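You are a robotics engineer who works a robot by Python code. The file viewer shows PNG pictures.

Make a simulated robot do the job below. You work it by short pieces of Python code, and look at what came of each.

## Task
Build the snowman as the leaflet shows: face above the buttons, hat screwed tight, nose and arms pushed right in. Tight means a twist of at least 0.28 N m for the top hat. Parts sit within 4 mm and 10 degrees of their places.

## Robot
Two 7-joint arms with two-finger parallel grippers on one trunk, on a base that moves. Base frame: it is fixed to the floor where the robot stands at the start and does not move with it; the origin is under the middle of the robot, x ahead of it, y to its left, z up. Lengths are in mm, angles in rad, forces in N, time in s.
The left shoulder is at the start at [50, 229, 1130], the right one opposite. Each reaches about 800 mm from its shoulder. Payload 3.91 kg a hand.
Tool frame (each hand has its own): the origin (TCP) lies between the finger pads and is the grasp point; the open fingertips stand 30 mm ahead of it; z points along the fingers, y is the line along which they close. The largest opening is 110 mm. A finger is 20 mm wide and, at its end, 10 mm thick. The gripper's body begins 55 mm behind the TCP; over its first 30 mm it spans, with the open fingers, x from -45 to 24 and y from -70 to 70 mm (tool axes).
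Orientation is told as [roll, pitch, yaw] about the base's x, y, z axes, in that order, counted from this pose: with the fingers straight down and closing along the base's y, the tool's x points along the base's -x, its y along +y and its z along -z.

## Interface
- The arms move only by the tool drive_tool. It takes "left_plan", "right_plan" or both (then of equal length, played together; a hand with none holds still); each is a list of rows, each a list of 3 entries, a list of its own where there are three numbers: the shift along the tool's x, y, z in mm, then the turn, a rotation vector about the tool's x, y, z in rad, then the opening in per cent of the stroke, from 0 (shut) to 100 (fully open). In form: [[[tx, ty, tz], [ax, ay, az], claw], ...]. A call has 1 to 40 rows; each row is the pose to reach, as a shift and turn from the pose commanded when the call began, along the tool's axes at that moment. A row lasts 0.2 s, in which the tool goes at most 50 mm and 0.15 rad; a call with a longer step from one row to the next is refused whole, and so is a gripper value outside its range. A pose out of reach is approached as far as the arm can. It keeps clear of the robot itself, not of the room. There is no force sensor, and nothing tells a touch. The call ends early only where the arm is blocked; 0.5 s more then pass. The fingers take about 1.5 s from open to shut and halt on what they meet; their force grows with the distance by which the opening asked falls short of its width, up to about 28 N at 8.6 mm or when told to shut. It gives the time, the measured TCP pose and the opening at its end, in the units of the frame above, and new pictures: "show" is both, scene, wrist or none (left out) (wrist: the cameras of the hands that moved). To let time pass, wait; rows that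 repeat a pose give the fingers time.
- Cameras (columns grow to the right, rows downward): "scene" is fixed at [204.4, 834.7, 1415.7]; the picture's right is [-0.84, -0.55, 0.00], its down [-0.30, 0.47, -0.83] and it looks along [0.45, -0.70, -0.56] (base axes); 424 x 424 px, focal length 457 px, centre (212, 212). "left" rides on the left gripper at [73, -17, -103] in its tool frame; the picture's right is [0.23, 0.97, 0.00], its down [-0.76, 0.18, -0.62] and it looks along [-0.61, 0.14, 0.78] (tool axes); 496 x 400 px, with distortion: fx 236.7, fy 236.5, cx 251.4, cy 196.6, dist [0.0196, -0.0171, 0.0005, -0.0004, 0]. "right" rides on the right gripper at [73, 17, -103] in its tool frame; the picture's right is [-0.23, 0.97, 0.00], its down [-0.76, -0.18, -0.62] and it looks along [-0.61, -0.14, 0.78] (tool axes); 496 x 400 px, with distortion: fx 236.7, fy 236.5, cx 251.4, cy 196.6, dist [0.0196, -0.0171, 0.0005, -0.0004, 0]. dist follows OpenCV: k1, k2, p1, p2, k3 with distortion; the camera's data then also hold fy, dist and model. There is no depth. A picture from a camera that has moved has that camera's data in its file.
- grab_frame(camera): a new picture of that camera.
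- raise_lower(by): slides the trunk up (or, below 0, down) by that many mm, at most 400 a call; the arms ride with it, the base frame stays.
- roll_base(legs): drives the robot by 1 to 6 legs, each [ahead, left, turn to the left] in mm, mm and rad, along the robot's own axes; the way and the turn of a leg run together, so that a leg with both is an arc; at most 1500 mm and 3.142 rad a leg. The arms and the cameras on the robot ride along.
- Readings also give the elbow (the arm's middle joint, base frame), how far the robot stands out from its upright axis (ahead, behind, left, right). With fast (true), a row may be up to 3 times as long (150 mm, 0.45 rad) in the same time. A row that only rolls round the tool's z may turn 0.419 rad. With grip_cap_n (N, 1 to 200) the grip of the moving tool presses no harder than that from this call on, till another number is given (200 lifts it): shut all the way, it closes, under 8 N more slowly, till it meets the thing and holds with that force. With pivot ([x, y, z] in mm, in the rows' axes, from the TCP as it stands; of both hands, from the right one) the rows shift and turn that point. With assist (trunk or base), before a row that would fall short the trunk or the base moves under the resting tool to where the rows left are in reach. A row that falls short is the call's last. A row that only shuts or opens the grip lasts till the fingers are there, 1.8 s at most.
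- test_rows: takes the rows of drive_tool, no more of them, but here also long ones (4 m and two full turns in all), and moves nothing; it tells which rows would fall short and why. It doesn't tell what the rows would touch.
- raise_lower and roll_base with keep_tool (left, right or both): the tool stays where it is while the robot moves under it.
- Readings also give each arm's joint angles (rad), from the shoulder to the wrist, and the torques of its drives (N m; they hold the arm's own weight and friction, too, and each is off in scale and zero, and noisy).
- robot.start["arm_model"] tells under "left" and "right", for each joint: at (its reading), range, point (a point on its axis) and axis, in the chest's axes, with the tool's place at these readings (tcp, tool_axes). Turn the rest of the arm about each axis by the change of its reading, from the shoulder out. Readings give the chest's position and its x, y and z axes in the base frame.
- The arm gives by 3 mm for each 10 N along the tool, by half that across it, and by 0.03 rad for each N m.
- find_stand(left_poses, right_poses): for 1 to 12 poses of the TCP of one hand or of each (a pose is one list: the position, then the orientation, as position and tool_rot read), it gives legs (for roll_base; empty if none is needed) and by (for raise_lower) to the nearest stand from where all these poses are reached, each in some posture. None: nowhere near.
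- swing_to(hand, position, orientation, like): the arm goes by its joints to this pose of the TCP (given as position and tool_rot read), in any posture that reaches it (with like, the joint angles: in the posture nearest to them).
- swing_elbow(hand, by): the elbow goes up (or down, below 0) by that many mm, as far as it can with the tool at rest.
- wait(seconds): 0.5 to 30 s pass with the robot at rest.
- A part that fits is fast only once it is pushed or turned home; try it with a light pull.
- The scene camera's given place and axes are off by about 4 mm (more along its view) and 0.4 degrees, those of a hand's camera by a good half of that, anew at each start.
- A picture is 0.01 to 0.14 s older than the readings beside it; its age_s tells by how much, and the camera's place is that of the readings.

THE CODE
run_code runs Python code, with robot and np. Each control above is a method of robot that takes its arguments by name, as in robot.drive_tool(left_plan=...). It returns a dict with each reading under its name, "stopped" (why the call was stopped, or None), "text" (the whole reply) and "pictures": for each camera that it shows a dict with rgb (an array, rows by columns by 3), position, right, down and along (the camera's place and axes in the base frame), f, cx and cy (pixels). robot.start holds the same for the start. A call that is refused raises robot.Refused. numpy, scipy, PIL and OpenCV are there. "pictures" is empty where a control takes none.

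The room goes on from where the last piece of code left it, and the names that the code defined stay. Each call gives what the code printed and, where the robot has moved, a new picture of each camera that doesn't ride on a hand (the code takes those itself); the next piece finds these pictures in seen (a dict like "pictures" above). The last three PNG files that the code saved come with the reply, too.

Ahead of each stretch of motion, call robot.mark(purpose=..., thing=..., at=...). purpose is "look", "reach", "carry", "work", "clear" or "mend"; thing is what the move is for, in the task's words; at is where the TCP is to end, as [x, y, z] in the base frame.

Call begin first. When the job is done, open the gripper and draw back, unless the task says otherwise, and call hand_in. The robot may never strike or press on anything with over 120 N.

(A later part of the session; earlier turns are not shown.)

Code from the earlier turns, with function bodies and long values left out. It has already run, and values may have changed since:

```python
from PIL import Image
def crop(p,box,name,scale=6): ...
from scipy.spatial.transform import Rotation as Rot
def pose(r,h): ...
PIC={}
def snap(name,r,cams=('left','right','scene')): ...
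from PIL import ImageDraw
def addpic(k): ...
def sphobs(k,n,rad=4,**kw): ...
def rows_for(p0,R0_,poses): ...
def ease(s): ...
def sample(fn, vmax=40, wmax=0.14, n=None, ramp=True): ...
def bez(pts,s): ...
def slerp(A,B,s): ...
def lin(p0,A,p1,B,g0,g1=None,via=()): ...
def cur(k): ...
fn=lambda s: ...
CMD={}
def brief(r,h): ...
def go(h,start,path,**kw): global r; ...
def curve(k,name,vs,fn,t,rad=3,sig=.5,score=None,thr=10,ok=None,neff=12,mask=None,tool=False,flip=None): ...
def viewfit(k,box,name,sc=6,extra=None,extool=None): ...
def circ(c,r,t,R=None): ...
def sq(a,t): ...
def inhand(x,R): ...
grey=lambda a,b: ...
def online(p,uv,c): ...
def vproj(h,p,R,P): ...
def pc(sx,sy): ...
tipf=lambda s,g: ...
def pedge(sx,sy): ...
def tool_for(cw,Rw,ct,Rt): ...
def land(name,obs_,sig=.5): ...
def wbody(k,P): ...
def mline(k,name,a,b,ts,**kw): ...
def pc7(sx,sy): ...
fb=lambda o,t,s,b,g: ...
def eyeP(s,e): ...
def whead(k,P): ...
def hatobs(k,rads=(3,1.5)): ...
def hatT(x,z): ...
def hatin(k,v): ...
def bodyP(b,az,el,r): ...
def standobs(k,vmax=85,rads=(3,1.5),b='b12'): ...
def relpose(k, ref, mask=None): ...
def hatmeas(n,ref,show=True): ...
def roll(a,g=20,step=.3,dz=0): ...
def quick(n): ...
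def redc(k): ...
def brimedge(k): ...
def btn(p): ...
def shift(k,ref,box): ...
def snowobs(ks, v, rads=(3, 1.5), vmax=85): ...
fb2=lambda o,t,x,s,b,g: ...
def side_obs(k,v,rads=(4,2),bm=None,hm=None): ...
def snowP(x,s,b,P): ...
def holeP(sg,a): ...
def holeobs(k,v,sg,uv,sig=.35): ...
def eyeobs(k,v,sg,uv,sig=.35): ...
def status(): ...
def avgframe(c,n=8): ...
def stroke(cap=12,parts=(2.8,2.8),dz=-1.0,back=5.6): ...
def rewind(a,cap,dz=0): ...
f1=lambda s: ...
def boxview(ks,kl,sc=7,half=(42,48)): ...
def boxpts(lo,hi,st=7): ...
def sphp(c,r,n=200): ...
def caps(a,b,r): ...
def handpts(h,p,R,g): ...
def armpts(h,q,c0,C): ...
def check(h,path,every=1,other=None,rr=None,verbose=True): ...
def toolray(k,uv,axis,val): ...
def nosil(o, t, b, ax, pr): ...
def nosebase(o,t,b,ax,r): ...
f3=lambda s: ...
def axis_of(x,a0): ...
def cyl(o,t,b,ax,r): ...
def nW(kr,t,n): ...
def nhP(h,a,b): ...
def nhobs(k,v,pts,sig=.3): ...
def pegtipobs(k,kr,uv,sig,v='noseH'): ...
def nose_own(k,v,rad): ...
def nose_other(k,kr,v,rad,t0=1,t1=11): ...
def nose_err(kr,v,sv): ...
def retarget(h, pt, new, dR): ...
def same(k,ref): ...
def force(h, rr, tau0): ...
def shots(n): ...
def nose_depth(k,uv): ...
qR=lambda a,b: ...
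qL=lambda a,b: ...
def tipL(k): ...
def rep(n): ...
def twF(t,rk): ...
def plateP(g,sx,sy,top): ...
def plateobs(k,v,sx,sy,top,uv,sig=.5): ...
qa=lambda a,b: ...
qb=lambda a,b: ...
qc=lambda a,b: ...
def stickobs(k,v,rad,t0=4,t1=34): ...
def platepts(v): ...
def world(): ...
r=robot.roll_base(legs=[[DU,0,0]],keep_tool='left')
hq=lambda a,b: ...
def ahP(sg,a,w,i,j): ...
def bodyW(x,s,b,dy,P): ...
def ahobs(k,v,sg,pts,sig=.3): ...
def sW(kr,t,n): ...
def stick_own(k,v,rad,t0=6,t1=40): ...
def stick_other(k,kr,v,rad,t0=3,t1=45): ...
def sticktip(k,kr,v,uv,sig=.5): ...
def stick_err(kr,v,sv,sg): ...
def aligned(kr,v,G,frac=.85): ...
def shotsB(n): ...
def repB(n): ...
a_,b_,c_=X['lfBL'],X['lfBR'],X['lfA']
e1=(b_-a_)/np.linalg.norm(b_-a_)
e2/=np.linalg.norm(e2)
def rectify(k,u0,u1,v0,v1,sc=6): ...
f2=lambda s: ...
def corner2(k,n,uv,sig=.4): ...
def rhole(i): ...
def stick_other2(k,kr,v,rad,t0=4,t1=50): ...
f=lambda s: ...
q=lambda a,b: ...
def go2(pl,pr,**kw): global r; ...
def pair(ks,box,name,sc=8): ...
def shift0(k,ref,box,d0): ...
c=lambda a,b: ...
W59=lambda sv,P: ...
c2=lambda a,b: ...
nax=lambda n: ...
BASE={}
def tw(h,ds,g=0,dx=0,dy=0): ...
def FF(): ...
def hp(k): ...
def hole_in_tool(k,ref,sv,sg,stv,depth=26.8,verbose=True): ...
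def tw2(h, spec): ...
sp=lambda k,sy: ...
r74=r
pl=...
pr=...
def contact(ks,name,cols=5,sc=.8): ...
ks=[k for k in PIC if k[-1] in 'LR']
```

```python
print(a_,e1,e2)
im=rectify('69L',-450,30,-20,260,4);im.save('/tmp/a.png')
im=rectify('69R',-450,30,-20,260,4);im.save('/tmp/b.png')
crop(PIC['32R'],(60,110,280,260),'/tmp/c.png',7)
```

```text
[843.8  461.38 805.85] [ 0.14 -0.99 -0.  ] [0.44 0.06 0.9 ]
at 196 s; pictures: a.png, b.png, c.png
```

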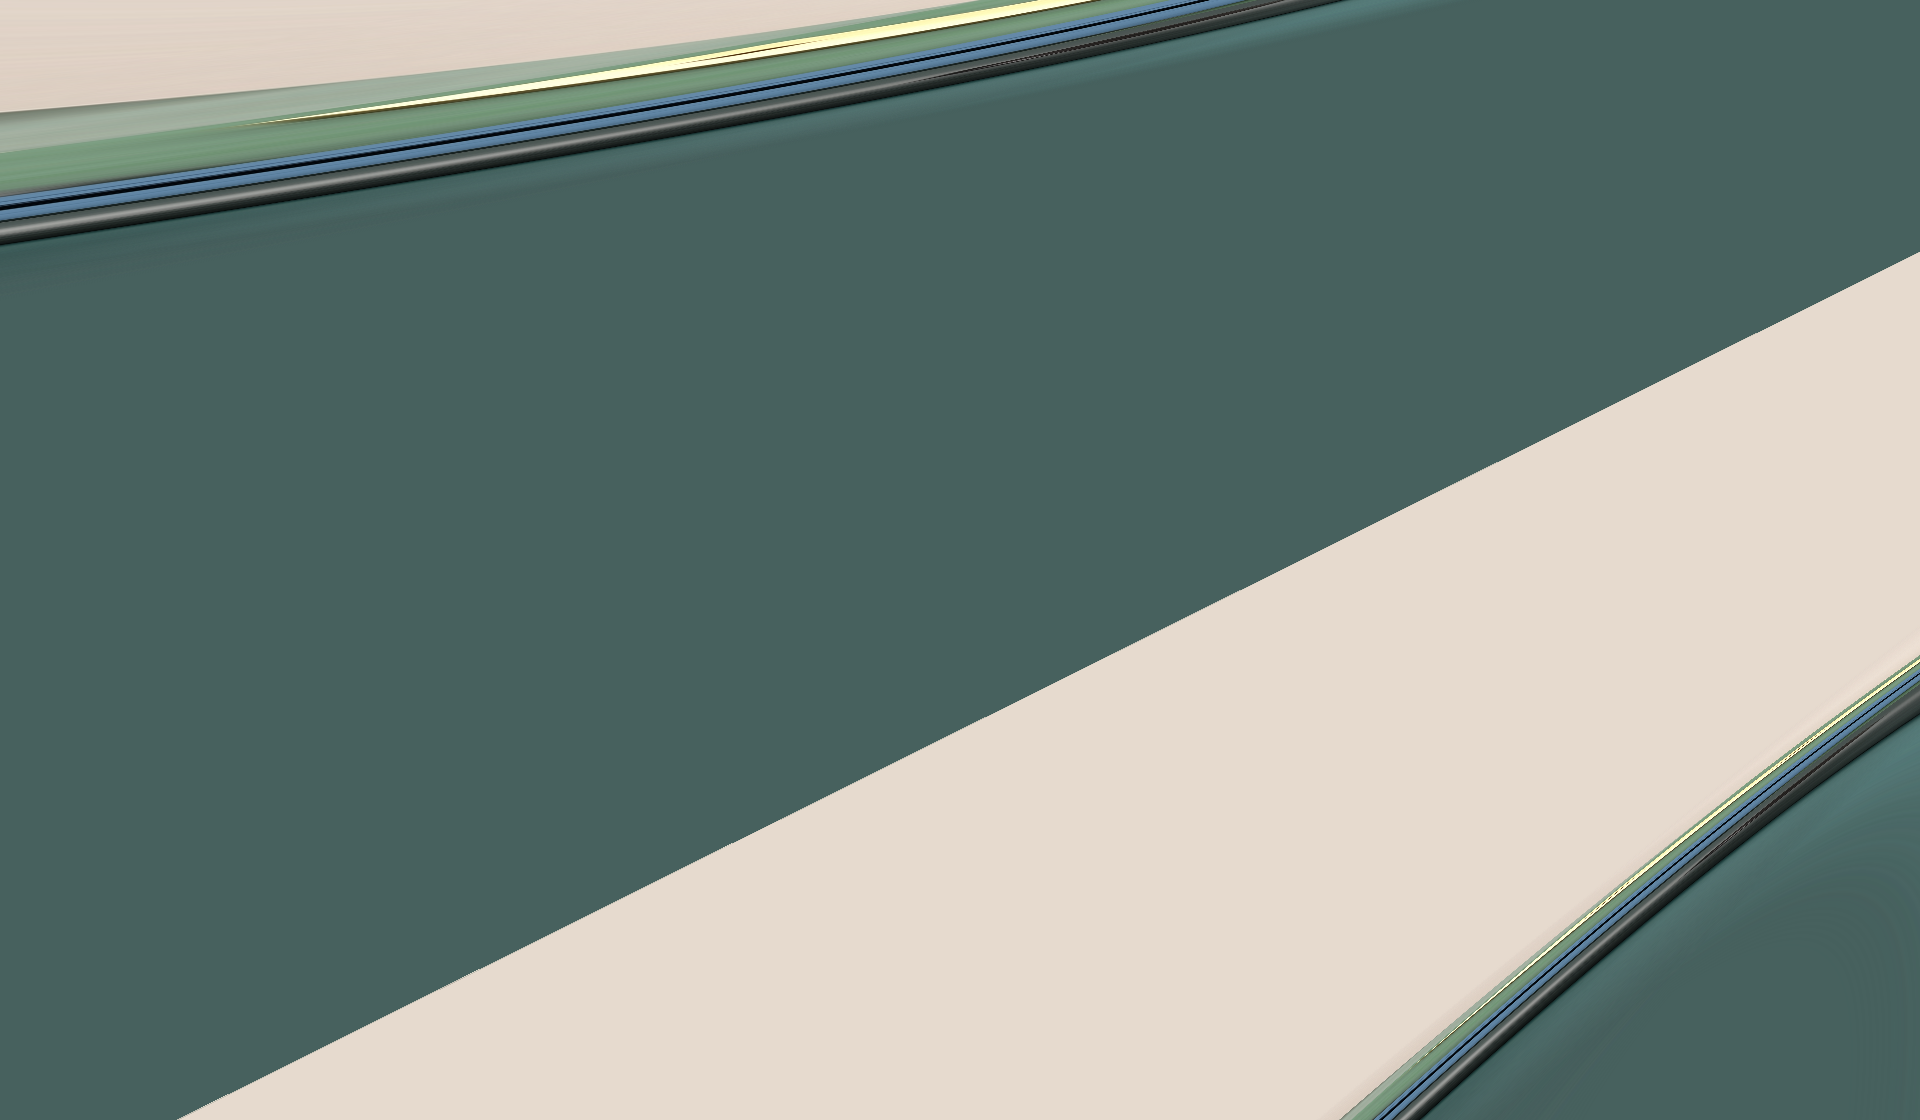

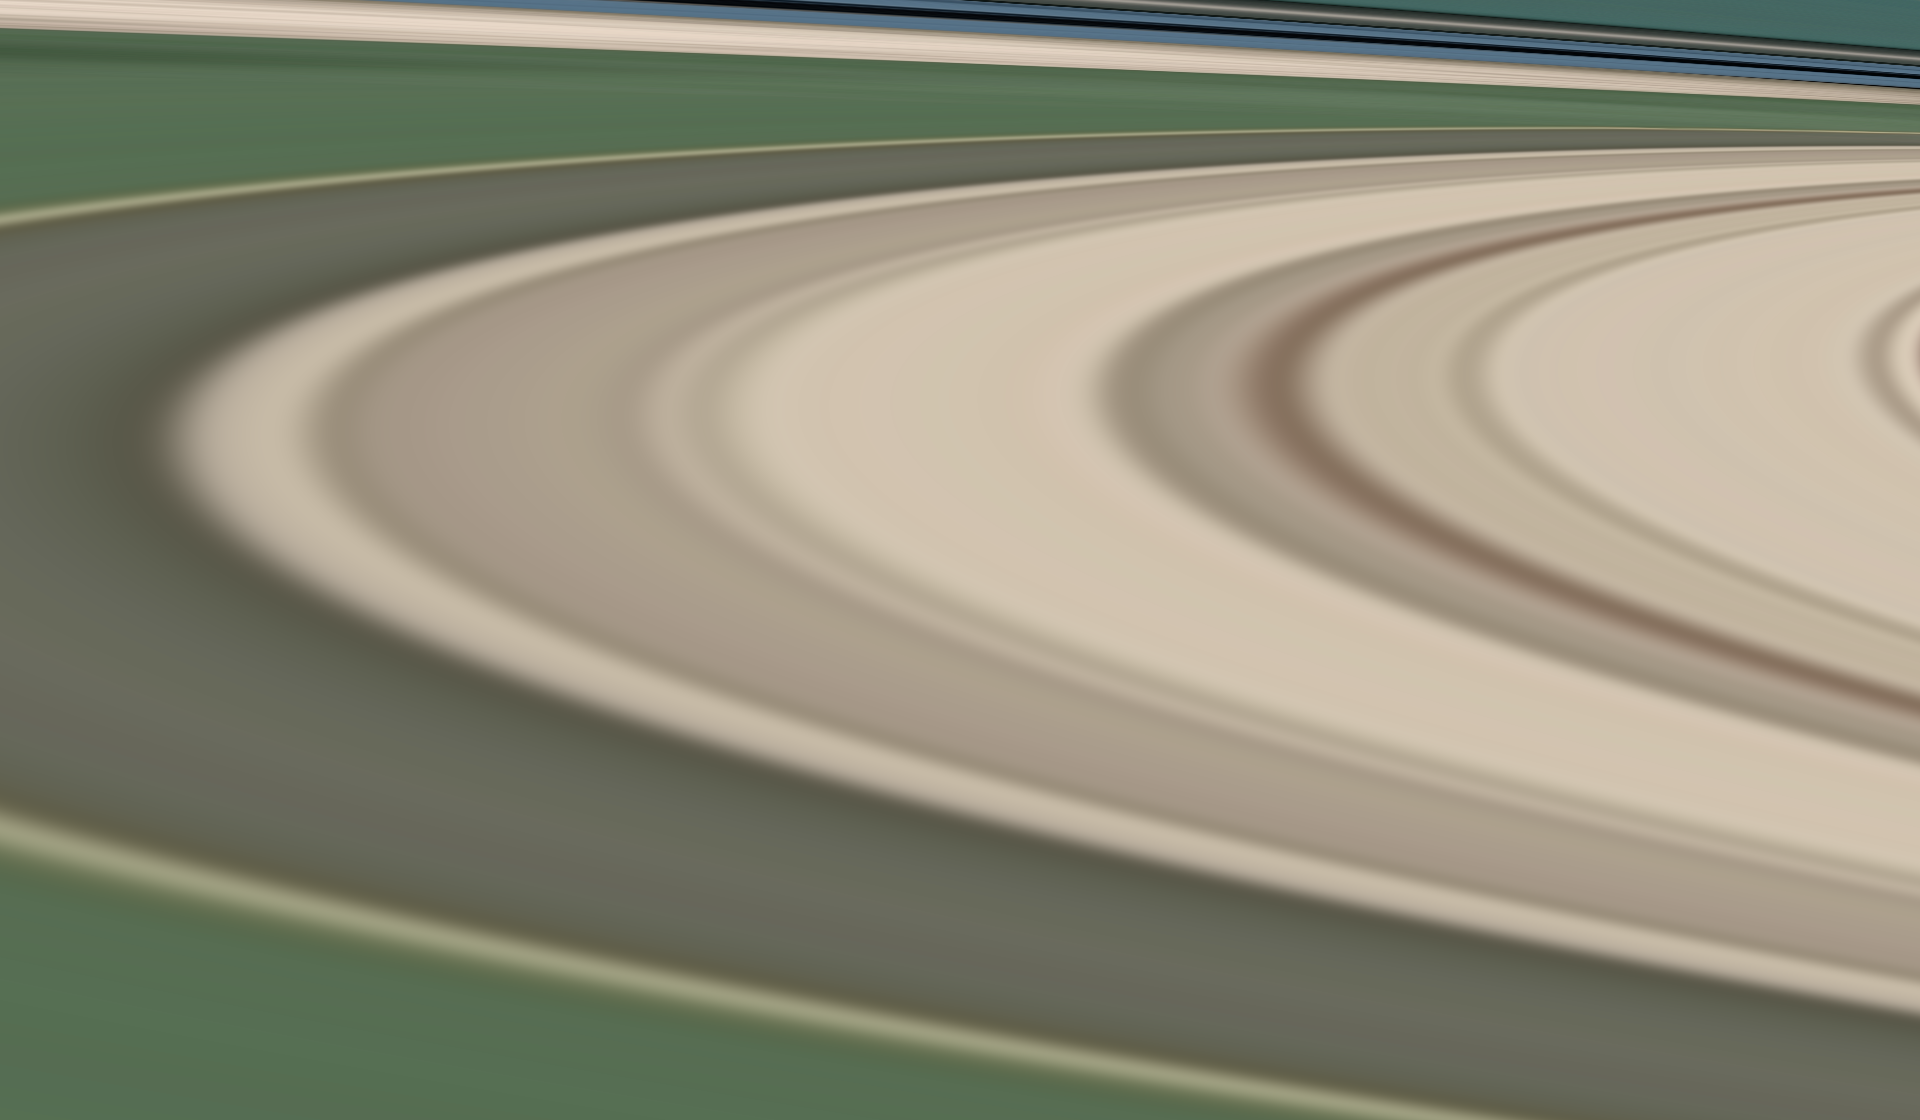

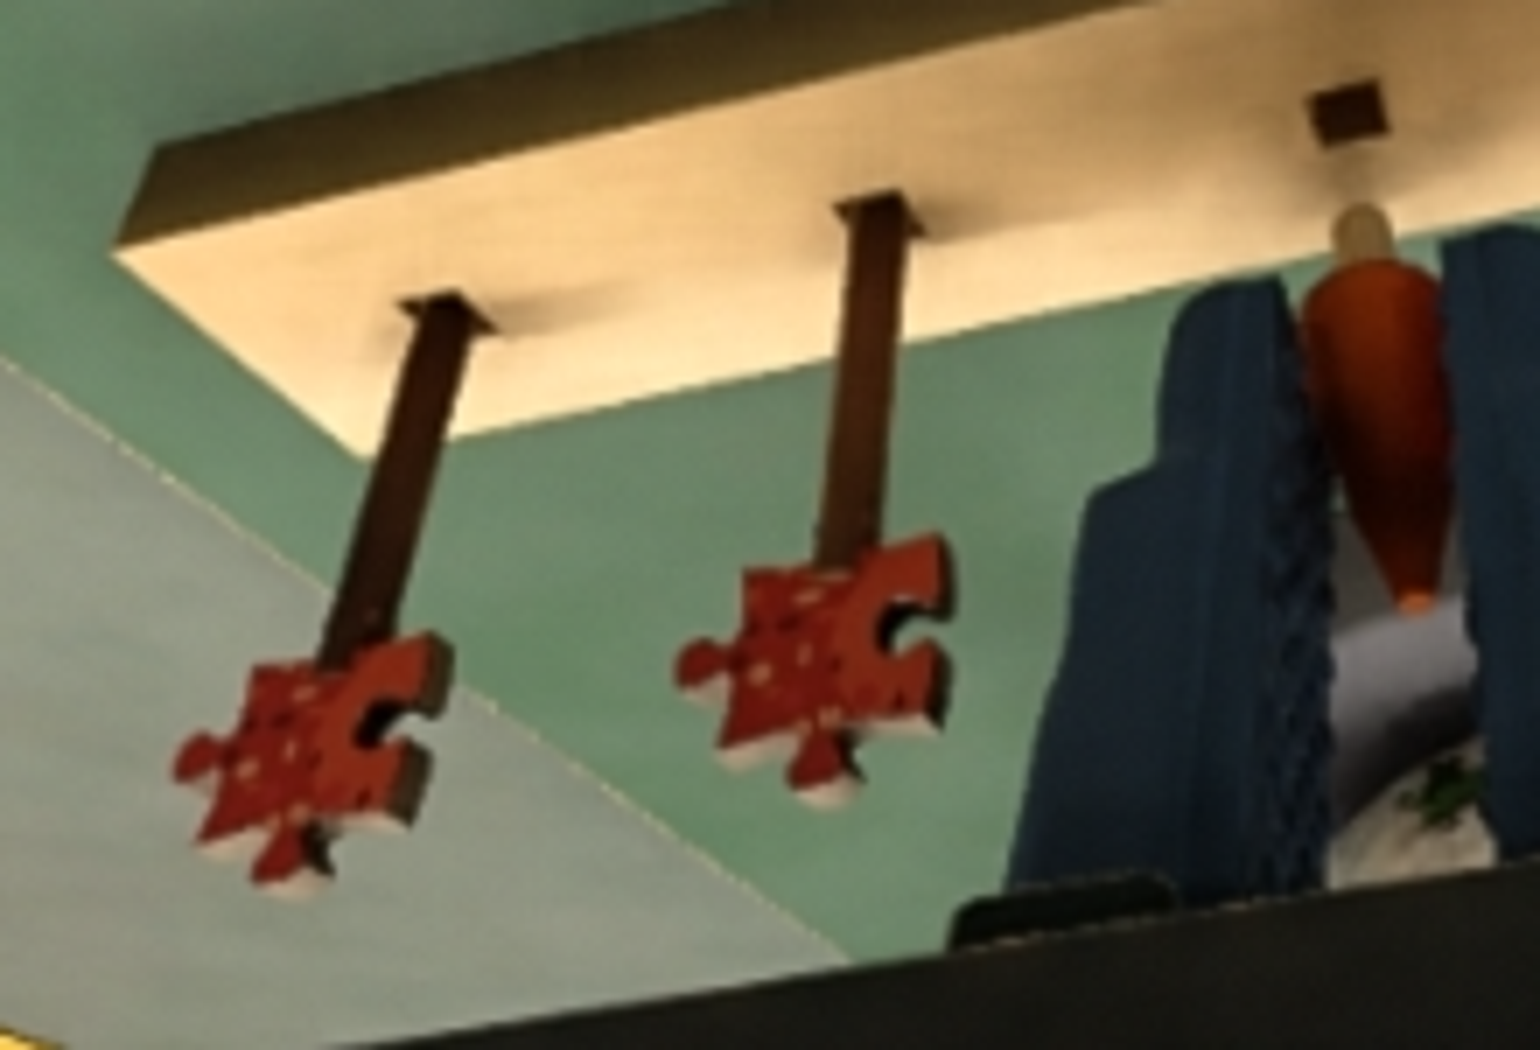

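```python
rectify('69L',200,420,0,150,8).save('/tmp/a.png')
rectify('69R',200,420,0,150,8).save('/tmp/b.png')
rectify('33R',-5,425,-5,260,4).save('/tmp/c.png')
```

```text
at 196 s; pictures: a.png, b.png, c.png
```

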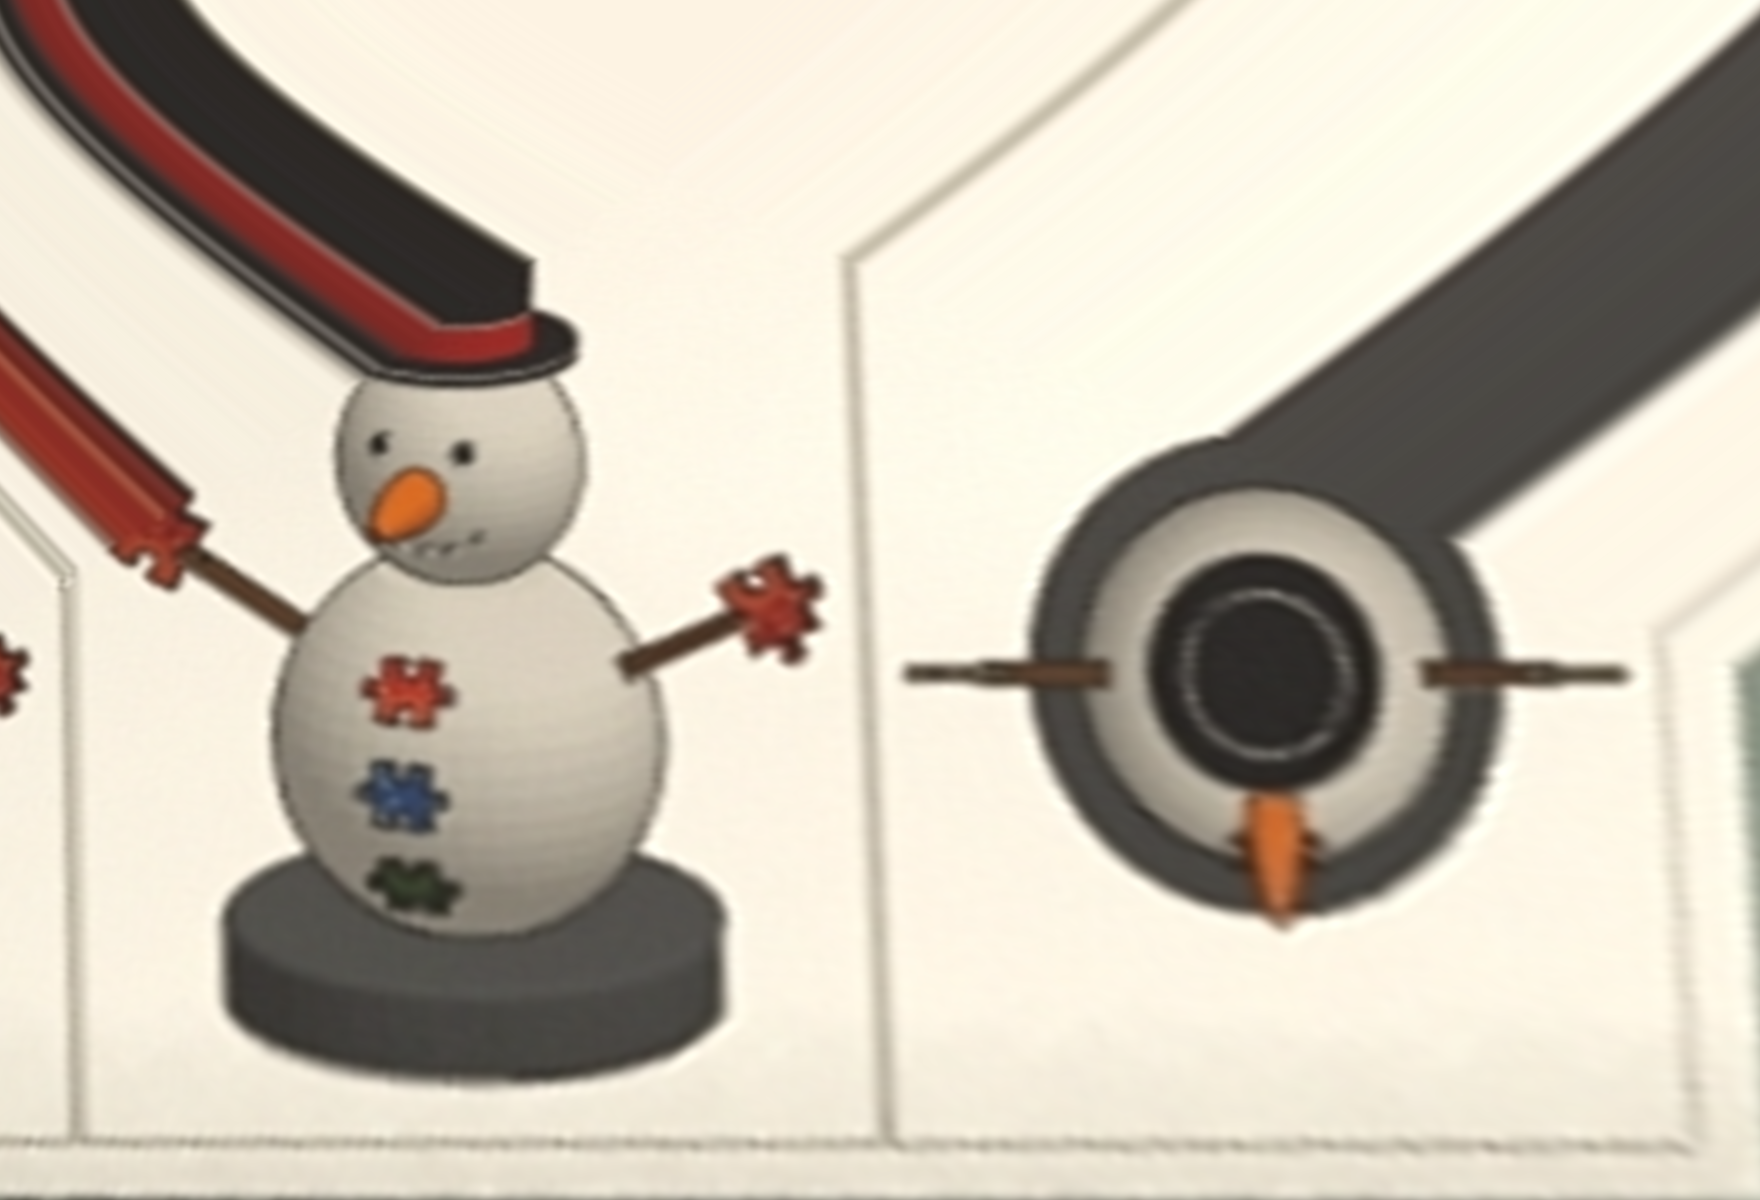

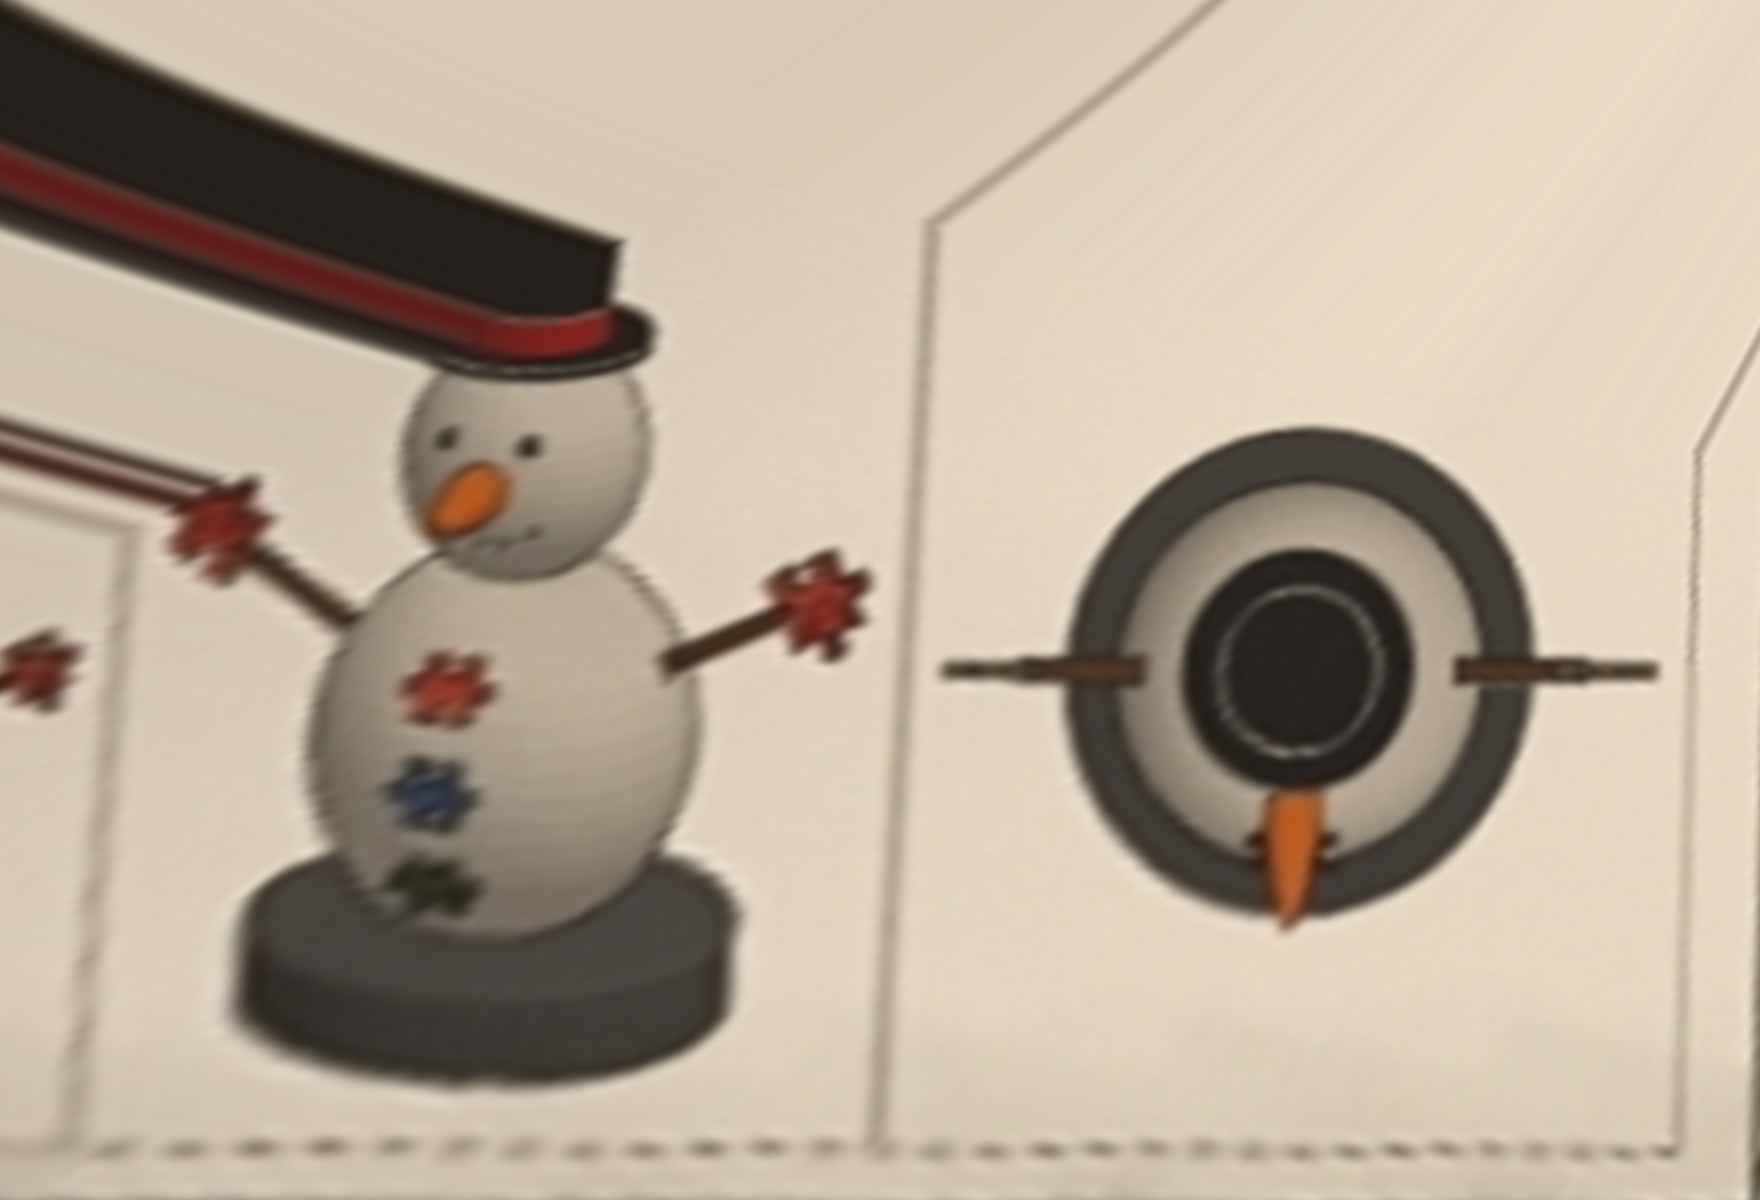

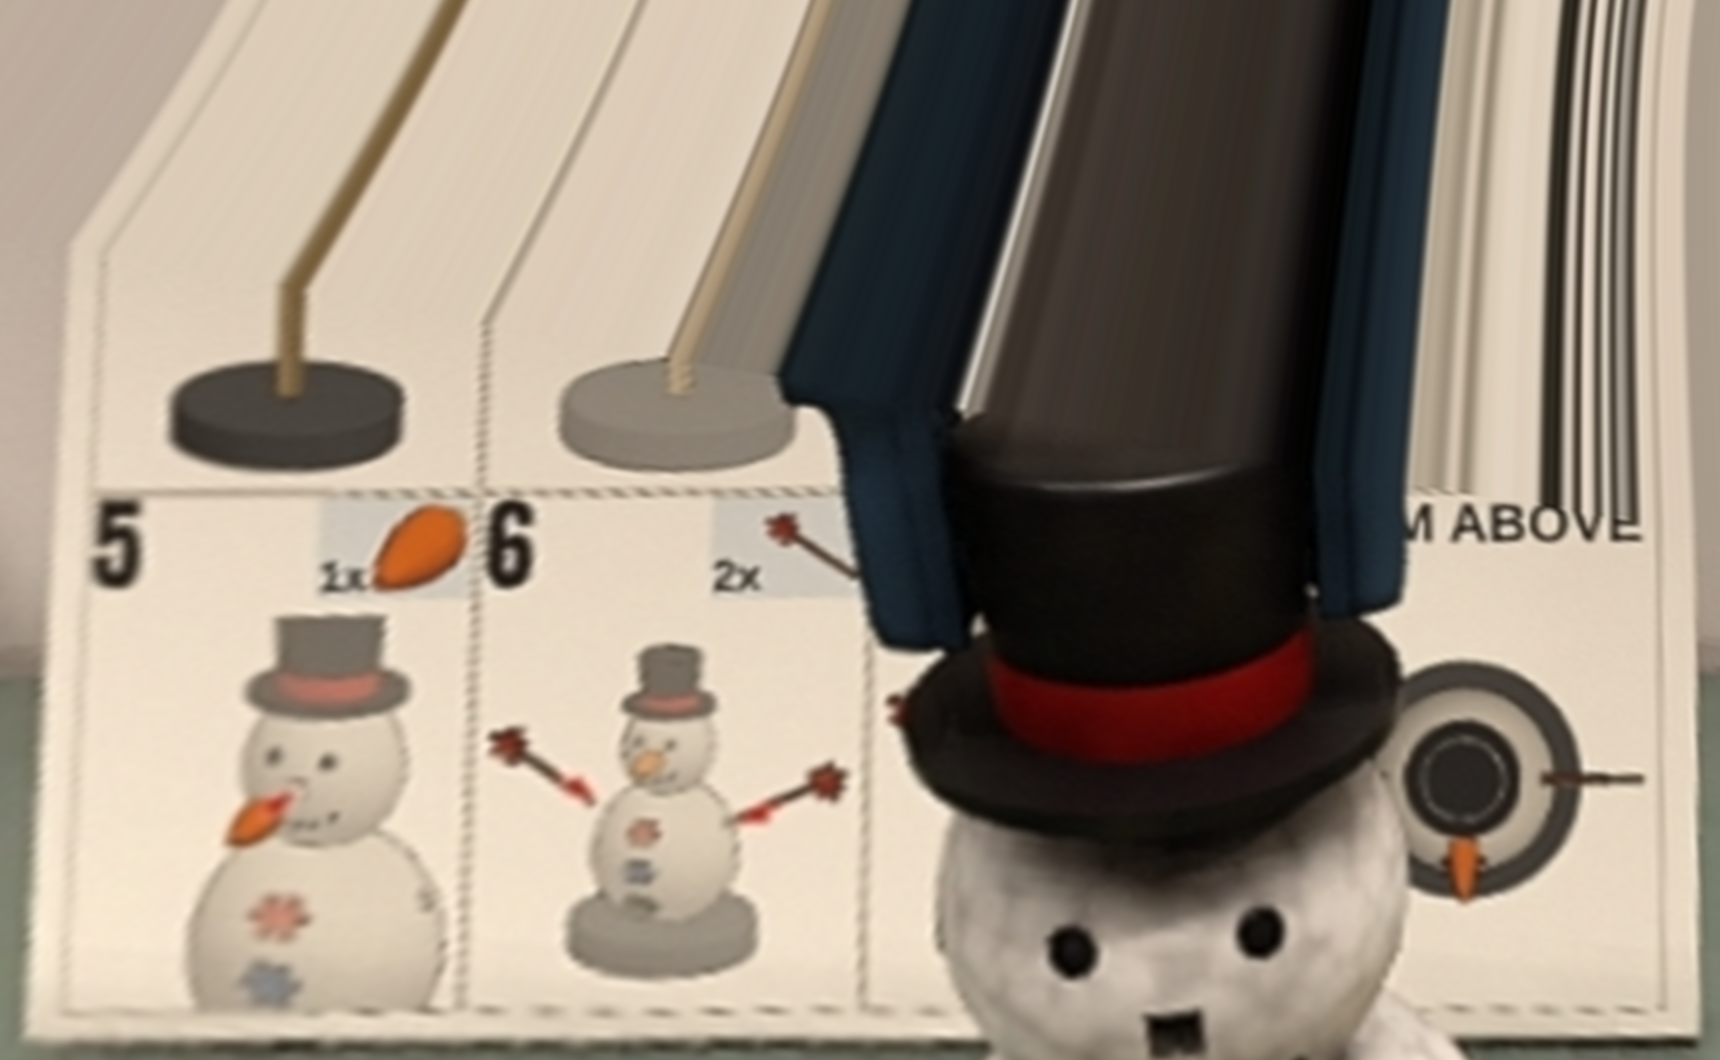

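```python
def tw3(h,spec):
    # spec: (depth mm, lift angle in mrad about the middle of the hole, grip, up mm, side mm)
    p,A,Gh=BASE[h];piv=p+Gh[:,2]*(92.5+13.4);out=[]
    for d,a,g,dx,dy in spec:
        R=Rot.from_rotvec(-Gh[:,1]*a/1000).as_matrix()
        out.append((piv+R@(p+Gh[:,2]*d-piv)+Gh[:,0]*dx+Gh[:,1]*dy,R@A,g))
    return out
for h in BASE: print(h,BASE[h][2].T@(tw3(h,[(44 if h=='left' else 27.8,32,0,0,0)])[0][0]-CMD[h][0]))
robot.mark(purpose='mend',thing='arms (twigs): grip the plates and lift them clear',at=list(BASE['left'][0]-BASE['left'][2][:,2]*3))
go2(tw3('left',[(41,22,11,0,0),(35,0,11,0,0),(29.5,-22,11,0,0),(26.3,-34,10,0,0)]),tw3('right',[(27.6,22,10,0,0),(27,0,10,0,0),(26.4,-22,10,0,.2),(26,-34,10,0,.3)]))
snap('77',r);r77=r
pair(['72L','77L'],(230,110,280,190),'/tmp/a.png',12);pair(['72R','77R'],(230,115,280,195),'/tmp/b.png',12)
```

```text
left [-0.52  0.   -0.01]
right [0. 0. 0.]
t 197.1 stopped None
  left [731.0, 217.1, 925.0] [-0.001, 1.119, 1.883] gap 11.8 
   q [1.093, 0.915, -1.208, 1.368, -0.759, 1.012, -1.374] 
   tau [14.64, 3.41, 6.94, 0.48, 0.66, -0.2, -0.23] elbow [384.6, 442.3, 1038.9]
  right [790.8, 26.7, 926.8] [-0.011, 1.111, -1.272] gap 10.6 
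   q [1.325, 0.321, -1.463, 0.853, -0.642, 1.187, -1.522] 
   tau [18.65, 1.27, 4.7, 1.08, 0.51, 0.26, 0.03] elbow [598.7, -307.3, 1053.1]
  chest [217.4, -50.2, 1125.9] ["left joints allow a turn about the tool's z of: [1.745, -5.061]", "right joints allow a turn about the tool's z of: [4.887, -1.571]"]
left off target [-0.35  0.73  0.77] [ 1.88  4.91 -2.69]
right off target [ 1.93 -1.39 -0.36] [2.09 1.16 2.91]
at 197 s; pictures: scene, a.png, b.png
```

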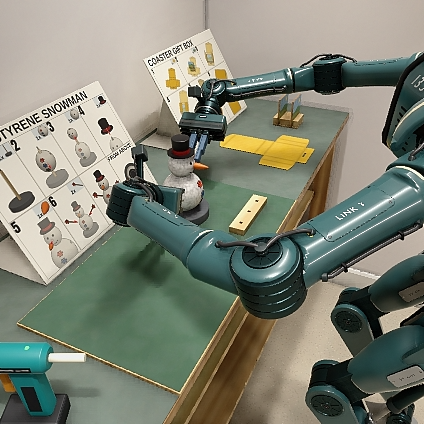

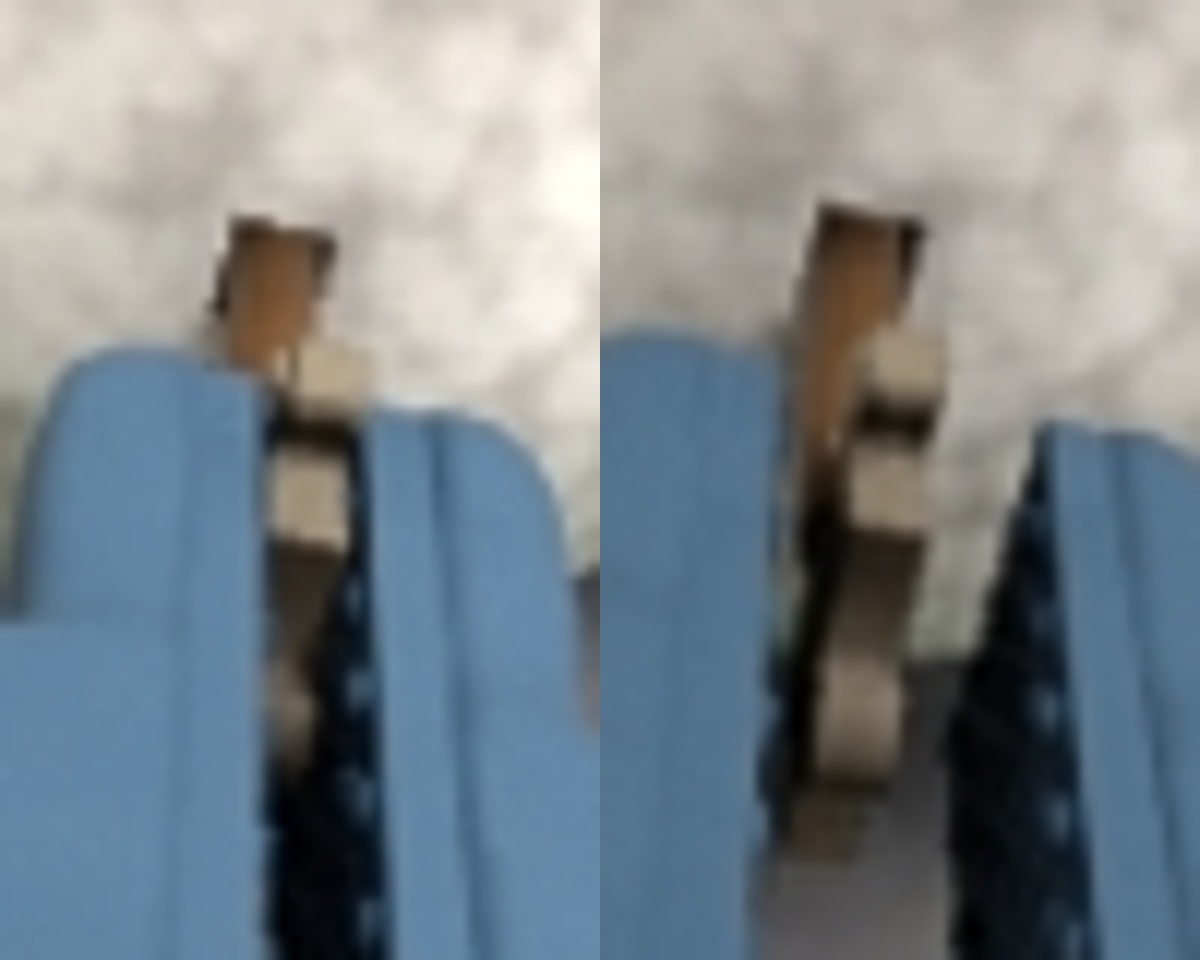

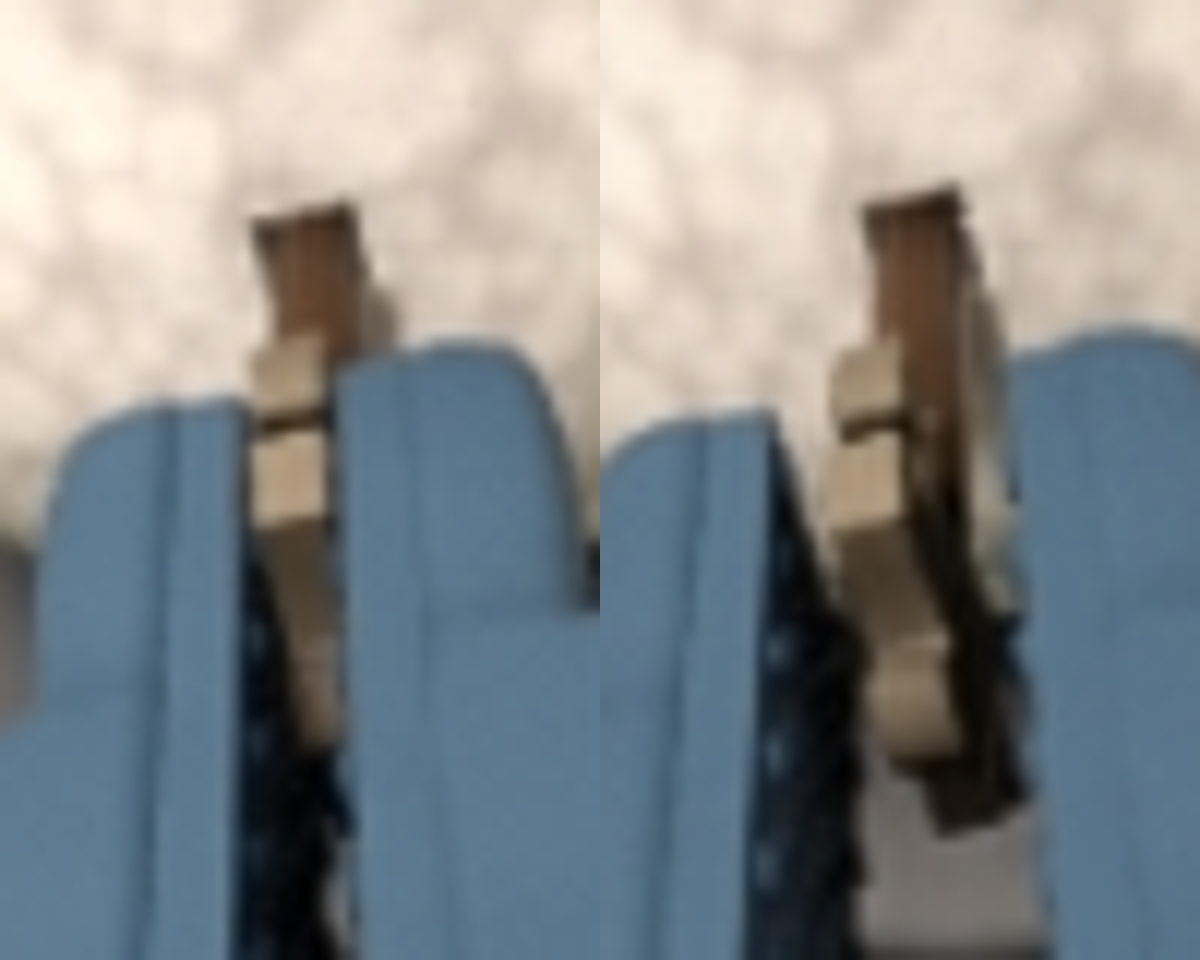

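```python
sp=lambda d0,dy:[(d0,-34,0,0,dy),(d0,-34,0,0,dy),(d0-.3,-28,0,0,dy),(d0-2,-10,0,0,dy*.5),(d0-6,0,0,0,0),(14,0,0,0,0),(7,0,0,0,0),(1,0,0,0,0),(-3,0,0,0,0)]
go2(tw3('left',sp(26.3,0)),tw3('right',sp(26,.3)))
FF();snap('78',r);r78=r;addpic('78L');addpic('78R')
print('plate L',shift('78L','69L',(253,146,259,158)),'R',shift('78R','69R',(251,144,257,162)))
dL=shift0('78L','69L',(240,101,268,114),[1,0]);dR=shift0('78R','69R',(244,103,268,116),[-1.5,1]);print('holes',dL,dR)
pair(['69L','78L'],(235,100,270,160),'/tmp/a.png',20);pair(['69R','78R'],(240,105,275,165),'/tmp/b.png',20)
```

```text
t 199.6 stopped None
  left [721.9, 242.3, 941.4] [-0.003, 1.079, 1.881] gap 3.3 
   q [1.133, 0.969, -1.206, 1.382, -0.777, 1.07, -1.339] 
   tau [15.07, 3.88, 6.7, 0.21, 0.74, -0.22, -0.13] elbow [372.9, 452.1, 1052.2]
  right [799.0, 1.9, 943.4] [-0.001, 1.077, -1.265] gap 3.5 
   q [1.363, 0.372, -1.466, 0.88, -0.658, 1.223, -1.496] 
   tau [18.4, 1.93, 4.91, 0.36, 0.62, 0.31, -0.09] elbow [599.7, -318.6, 1068.0]
  chest [217.3, -50.2, 1125.9] ["left joints allow a turn about the tool's z of: [1.745, -4.887]", "right joints allow a turn about the tool's z of: [4.887, -1.571]"]
left off target [-1.16  1.72 -1.22] [ 2.06 -1.09 -1.83]
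right off target [ 1.54 -0.83 -2.23] [-1.58  1.13 -0.09]
F left [ 0.19  0.51 -0.78] F right [-0.07 -0.35 -0.3 ]
plate L [ 0.28 -1.57] R [0.17 0.1 ]
holes [0.72 0.68] [-1.02  1.24]
at 200 s; pictures: scene, a.png, b.png
```

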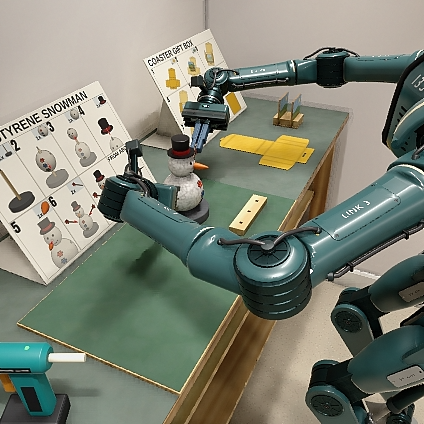

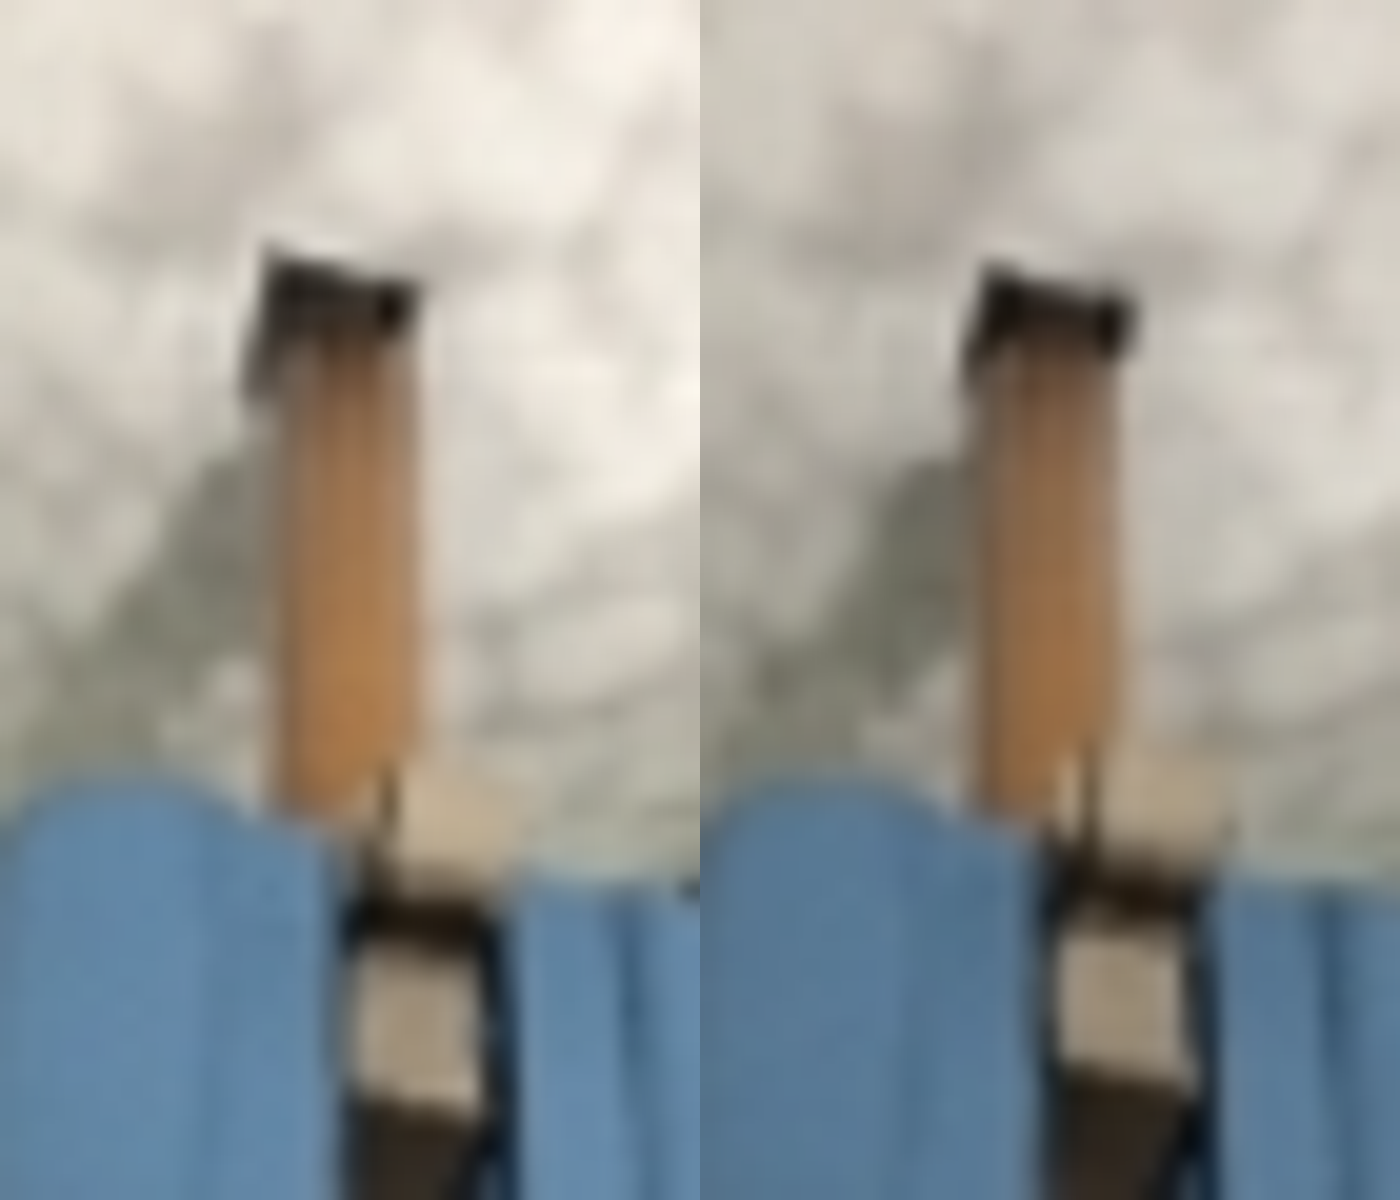

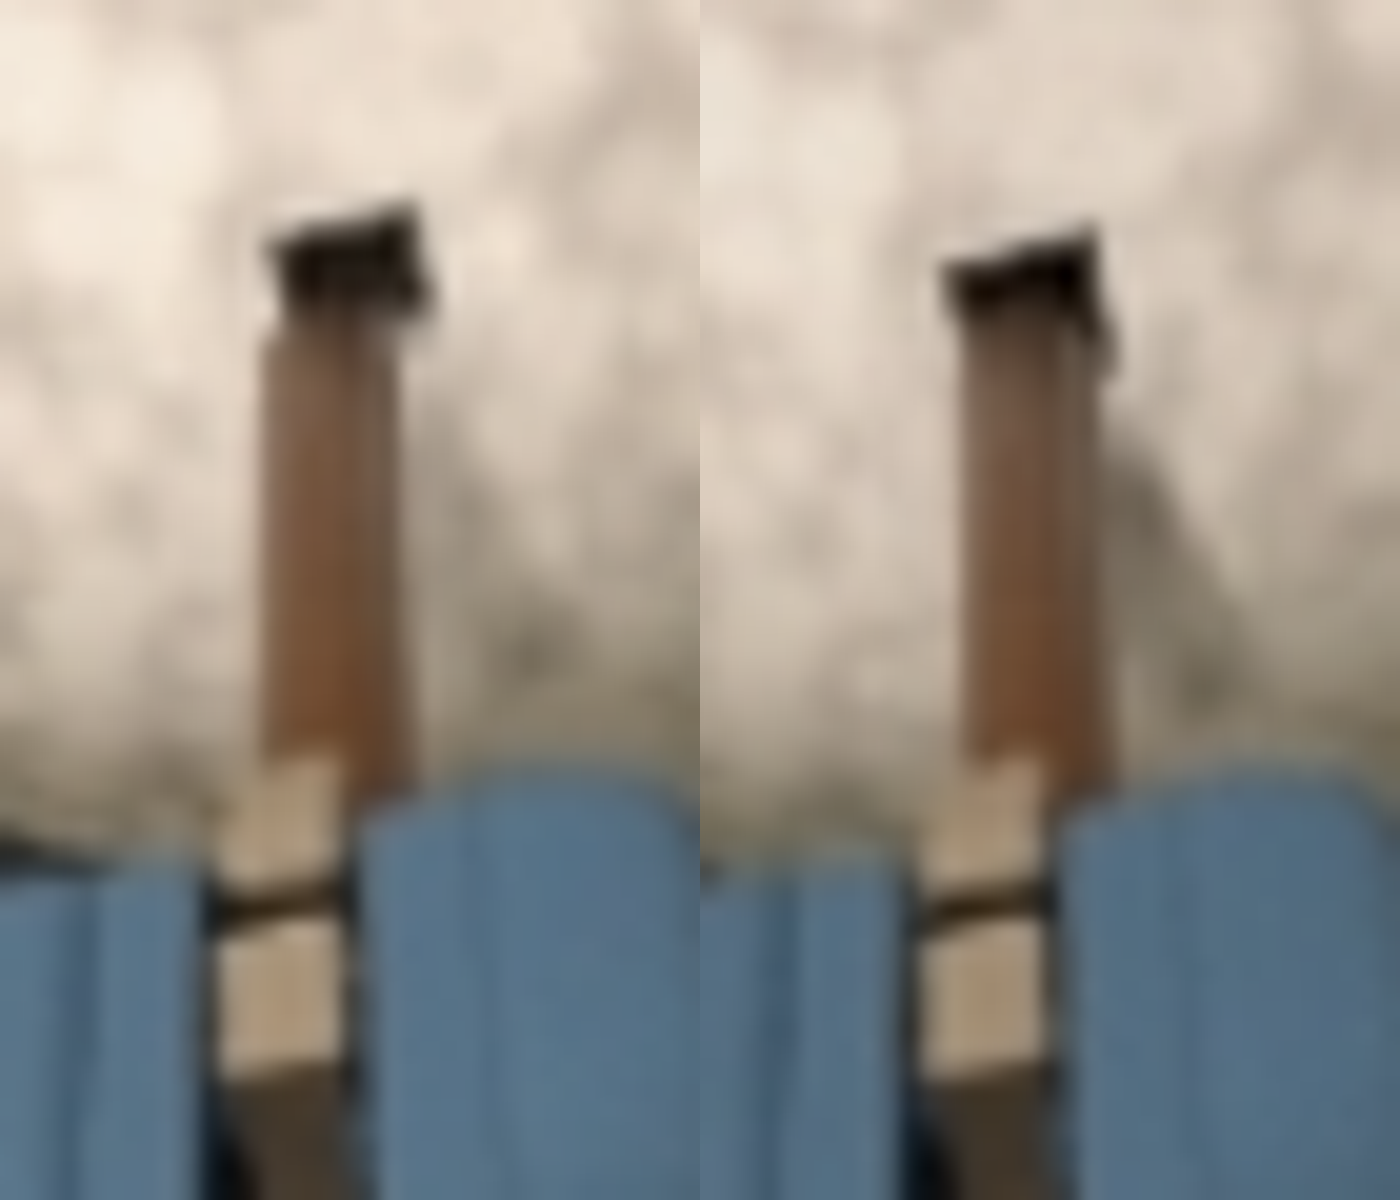

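```python
robot.mark(purpose='mend',thing='arms (twigs): push in and press home gently',at=list(BASE['left'][0]+BASE['left'][2][:,2]*27))
ds=[-2,-.5,1.2,3.5,7,11.5,16,20,22.5]
go2(tw3('left',[(d,0,0,-.15,0) for d in ds]),tw3('right',[(d+.5,0,0,0,0) for d in ds]))
FF();snap('79',r);r79=r
print(hole_in_tool('79L','69L','s69',-1,'stA',22.8),hole_in_tool('79R','69R','s69',1,'stB',22.5))
print('plate L',shift('79L','78L',(253,146,259,158)),'R',shift('79R','78R',(251,144,257,162)))
pair(['71L','79L'],(235,110,270,160),'/tmp/a.png',16);pair(['71R','79R'],(240,115,275,165),'/tmp/b.png',16)
```

```text
t 202.3 stopped None
  left [729.0, 218.4, 928.6] [-0.001, 1.077, 1.883] gap 3.3 
   q [1.121, 0.922, -1.218, 1.386, -0.805, 1.019, -1.321] 
   tau [15.6, 3.57, 7.24, 0.74, 0.88, -0.31, -0.12] elbow [387.9, 441.7, 1045.0]
  right [792.1, 25.6, 930.8] [-0.004, 1.074, -1.266] gap 3.5 
   q [1.344, 0.326, -1.47, 0.873, -0.672, 1.182, -1.491] 
   tau [19.19, 1.52, 5.23, 0.83, 0.73, 0.2, -0.04] elbow [600.6, -308.4, 1060.6]
  chest [217.5, -50.1, 1125.9] ["left joints allow a turn about the tool's z of: [1.745, -4.887]", "right joints allow a turn about the tool's z of: [4.887, -1.571]"]
left off target [-0.57  2.24  1.3 ] [ 1.82 -3.09 -2.78]
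right off target [ 2.05 -0.19 -0.53] [ 0.54 -1.86  0.39]
F left [ 1.44  0.55 -0.7 ] F right [ 1.05 -0.06 -0.06]
(array([1.08, 0.21]), np.float64(0.9270010773178364)) (array([0.68, 0.15]), np.float64(0.9640820406047357))
plate L [-0.01  0.01] R [ 0.01 -0.02]
at 202 s; pictures: scene, a.png, b.png
```

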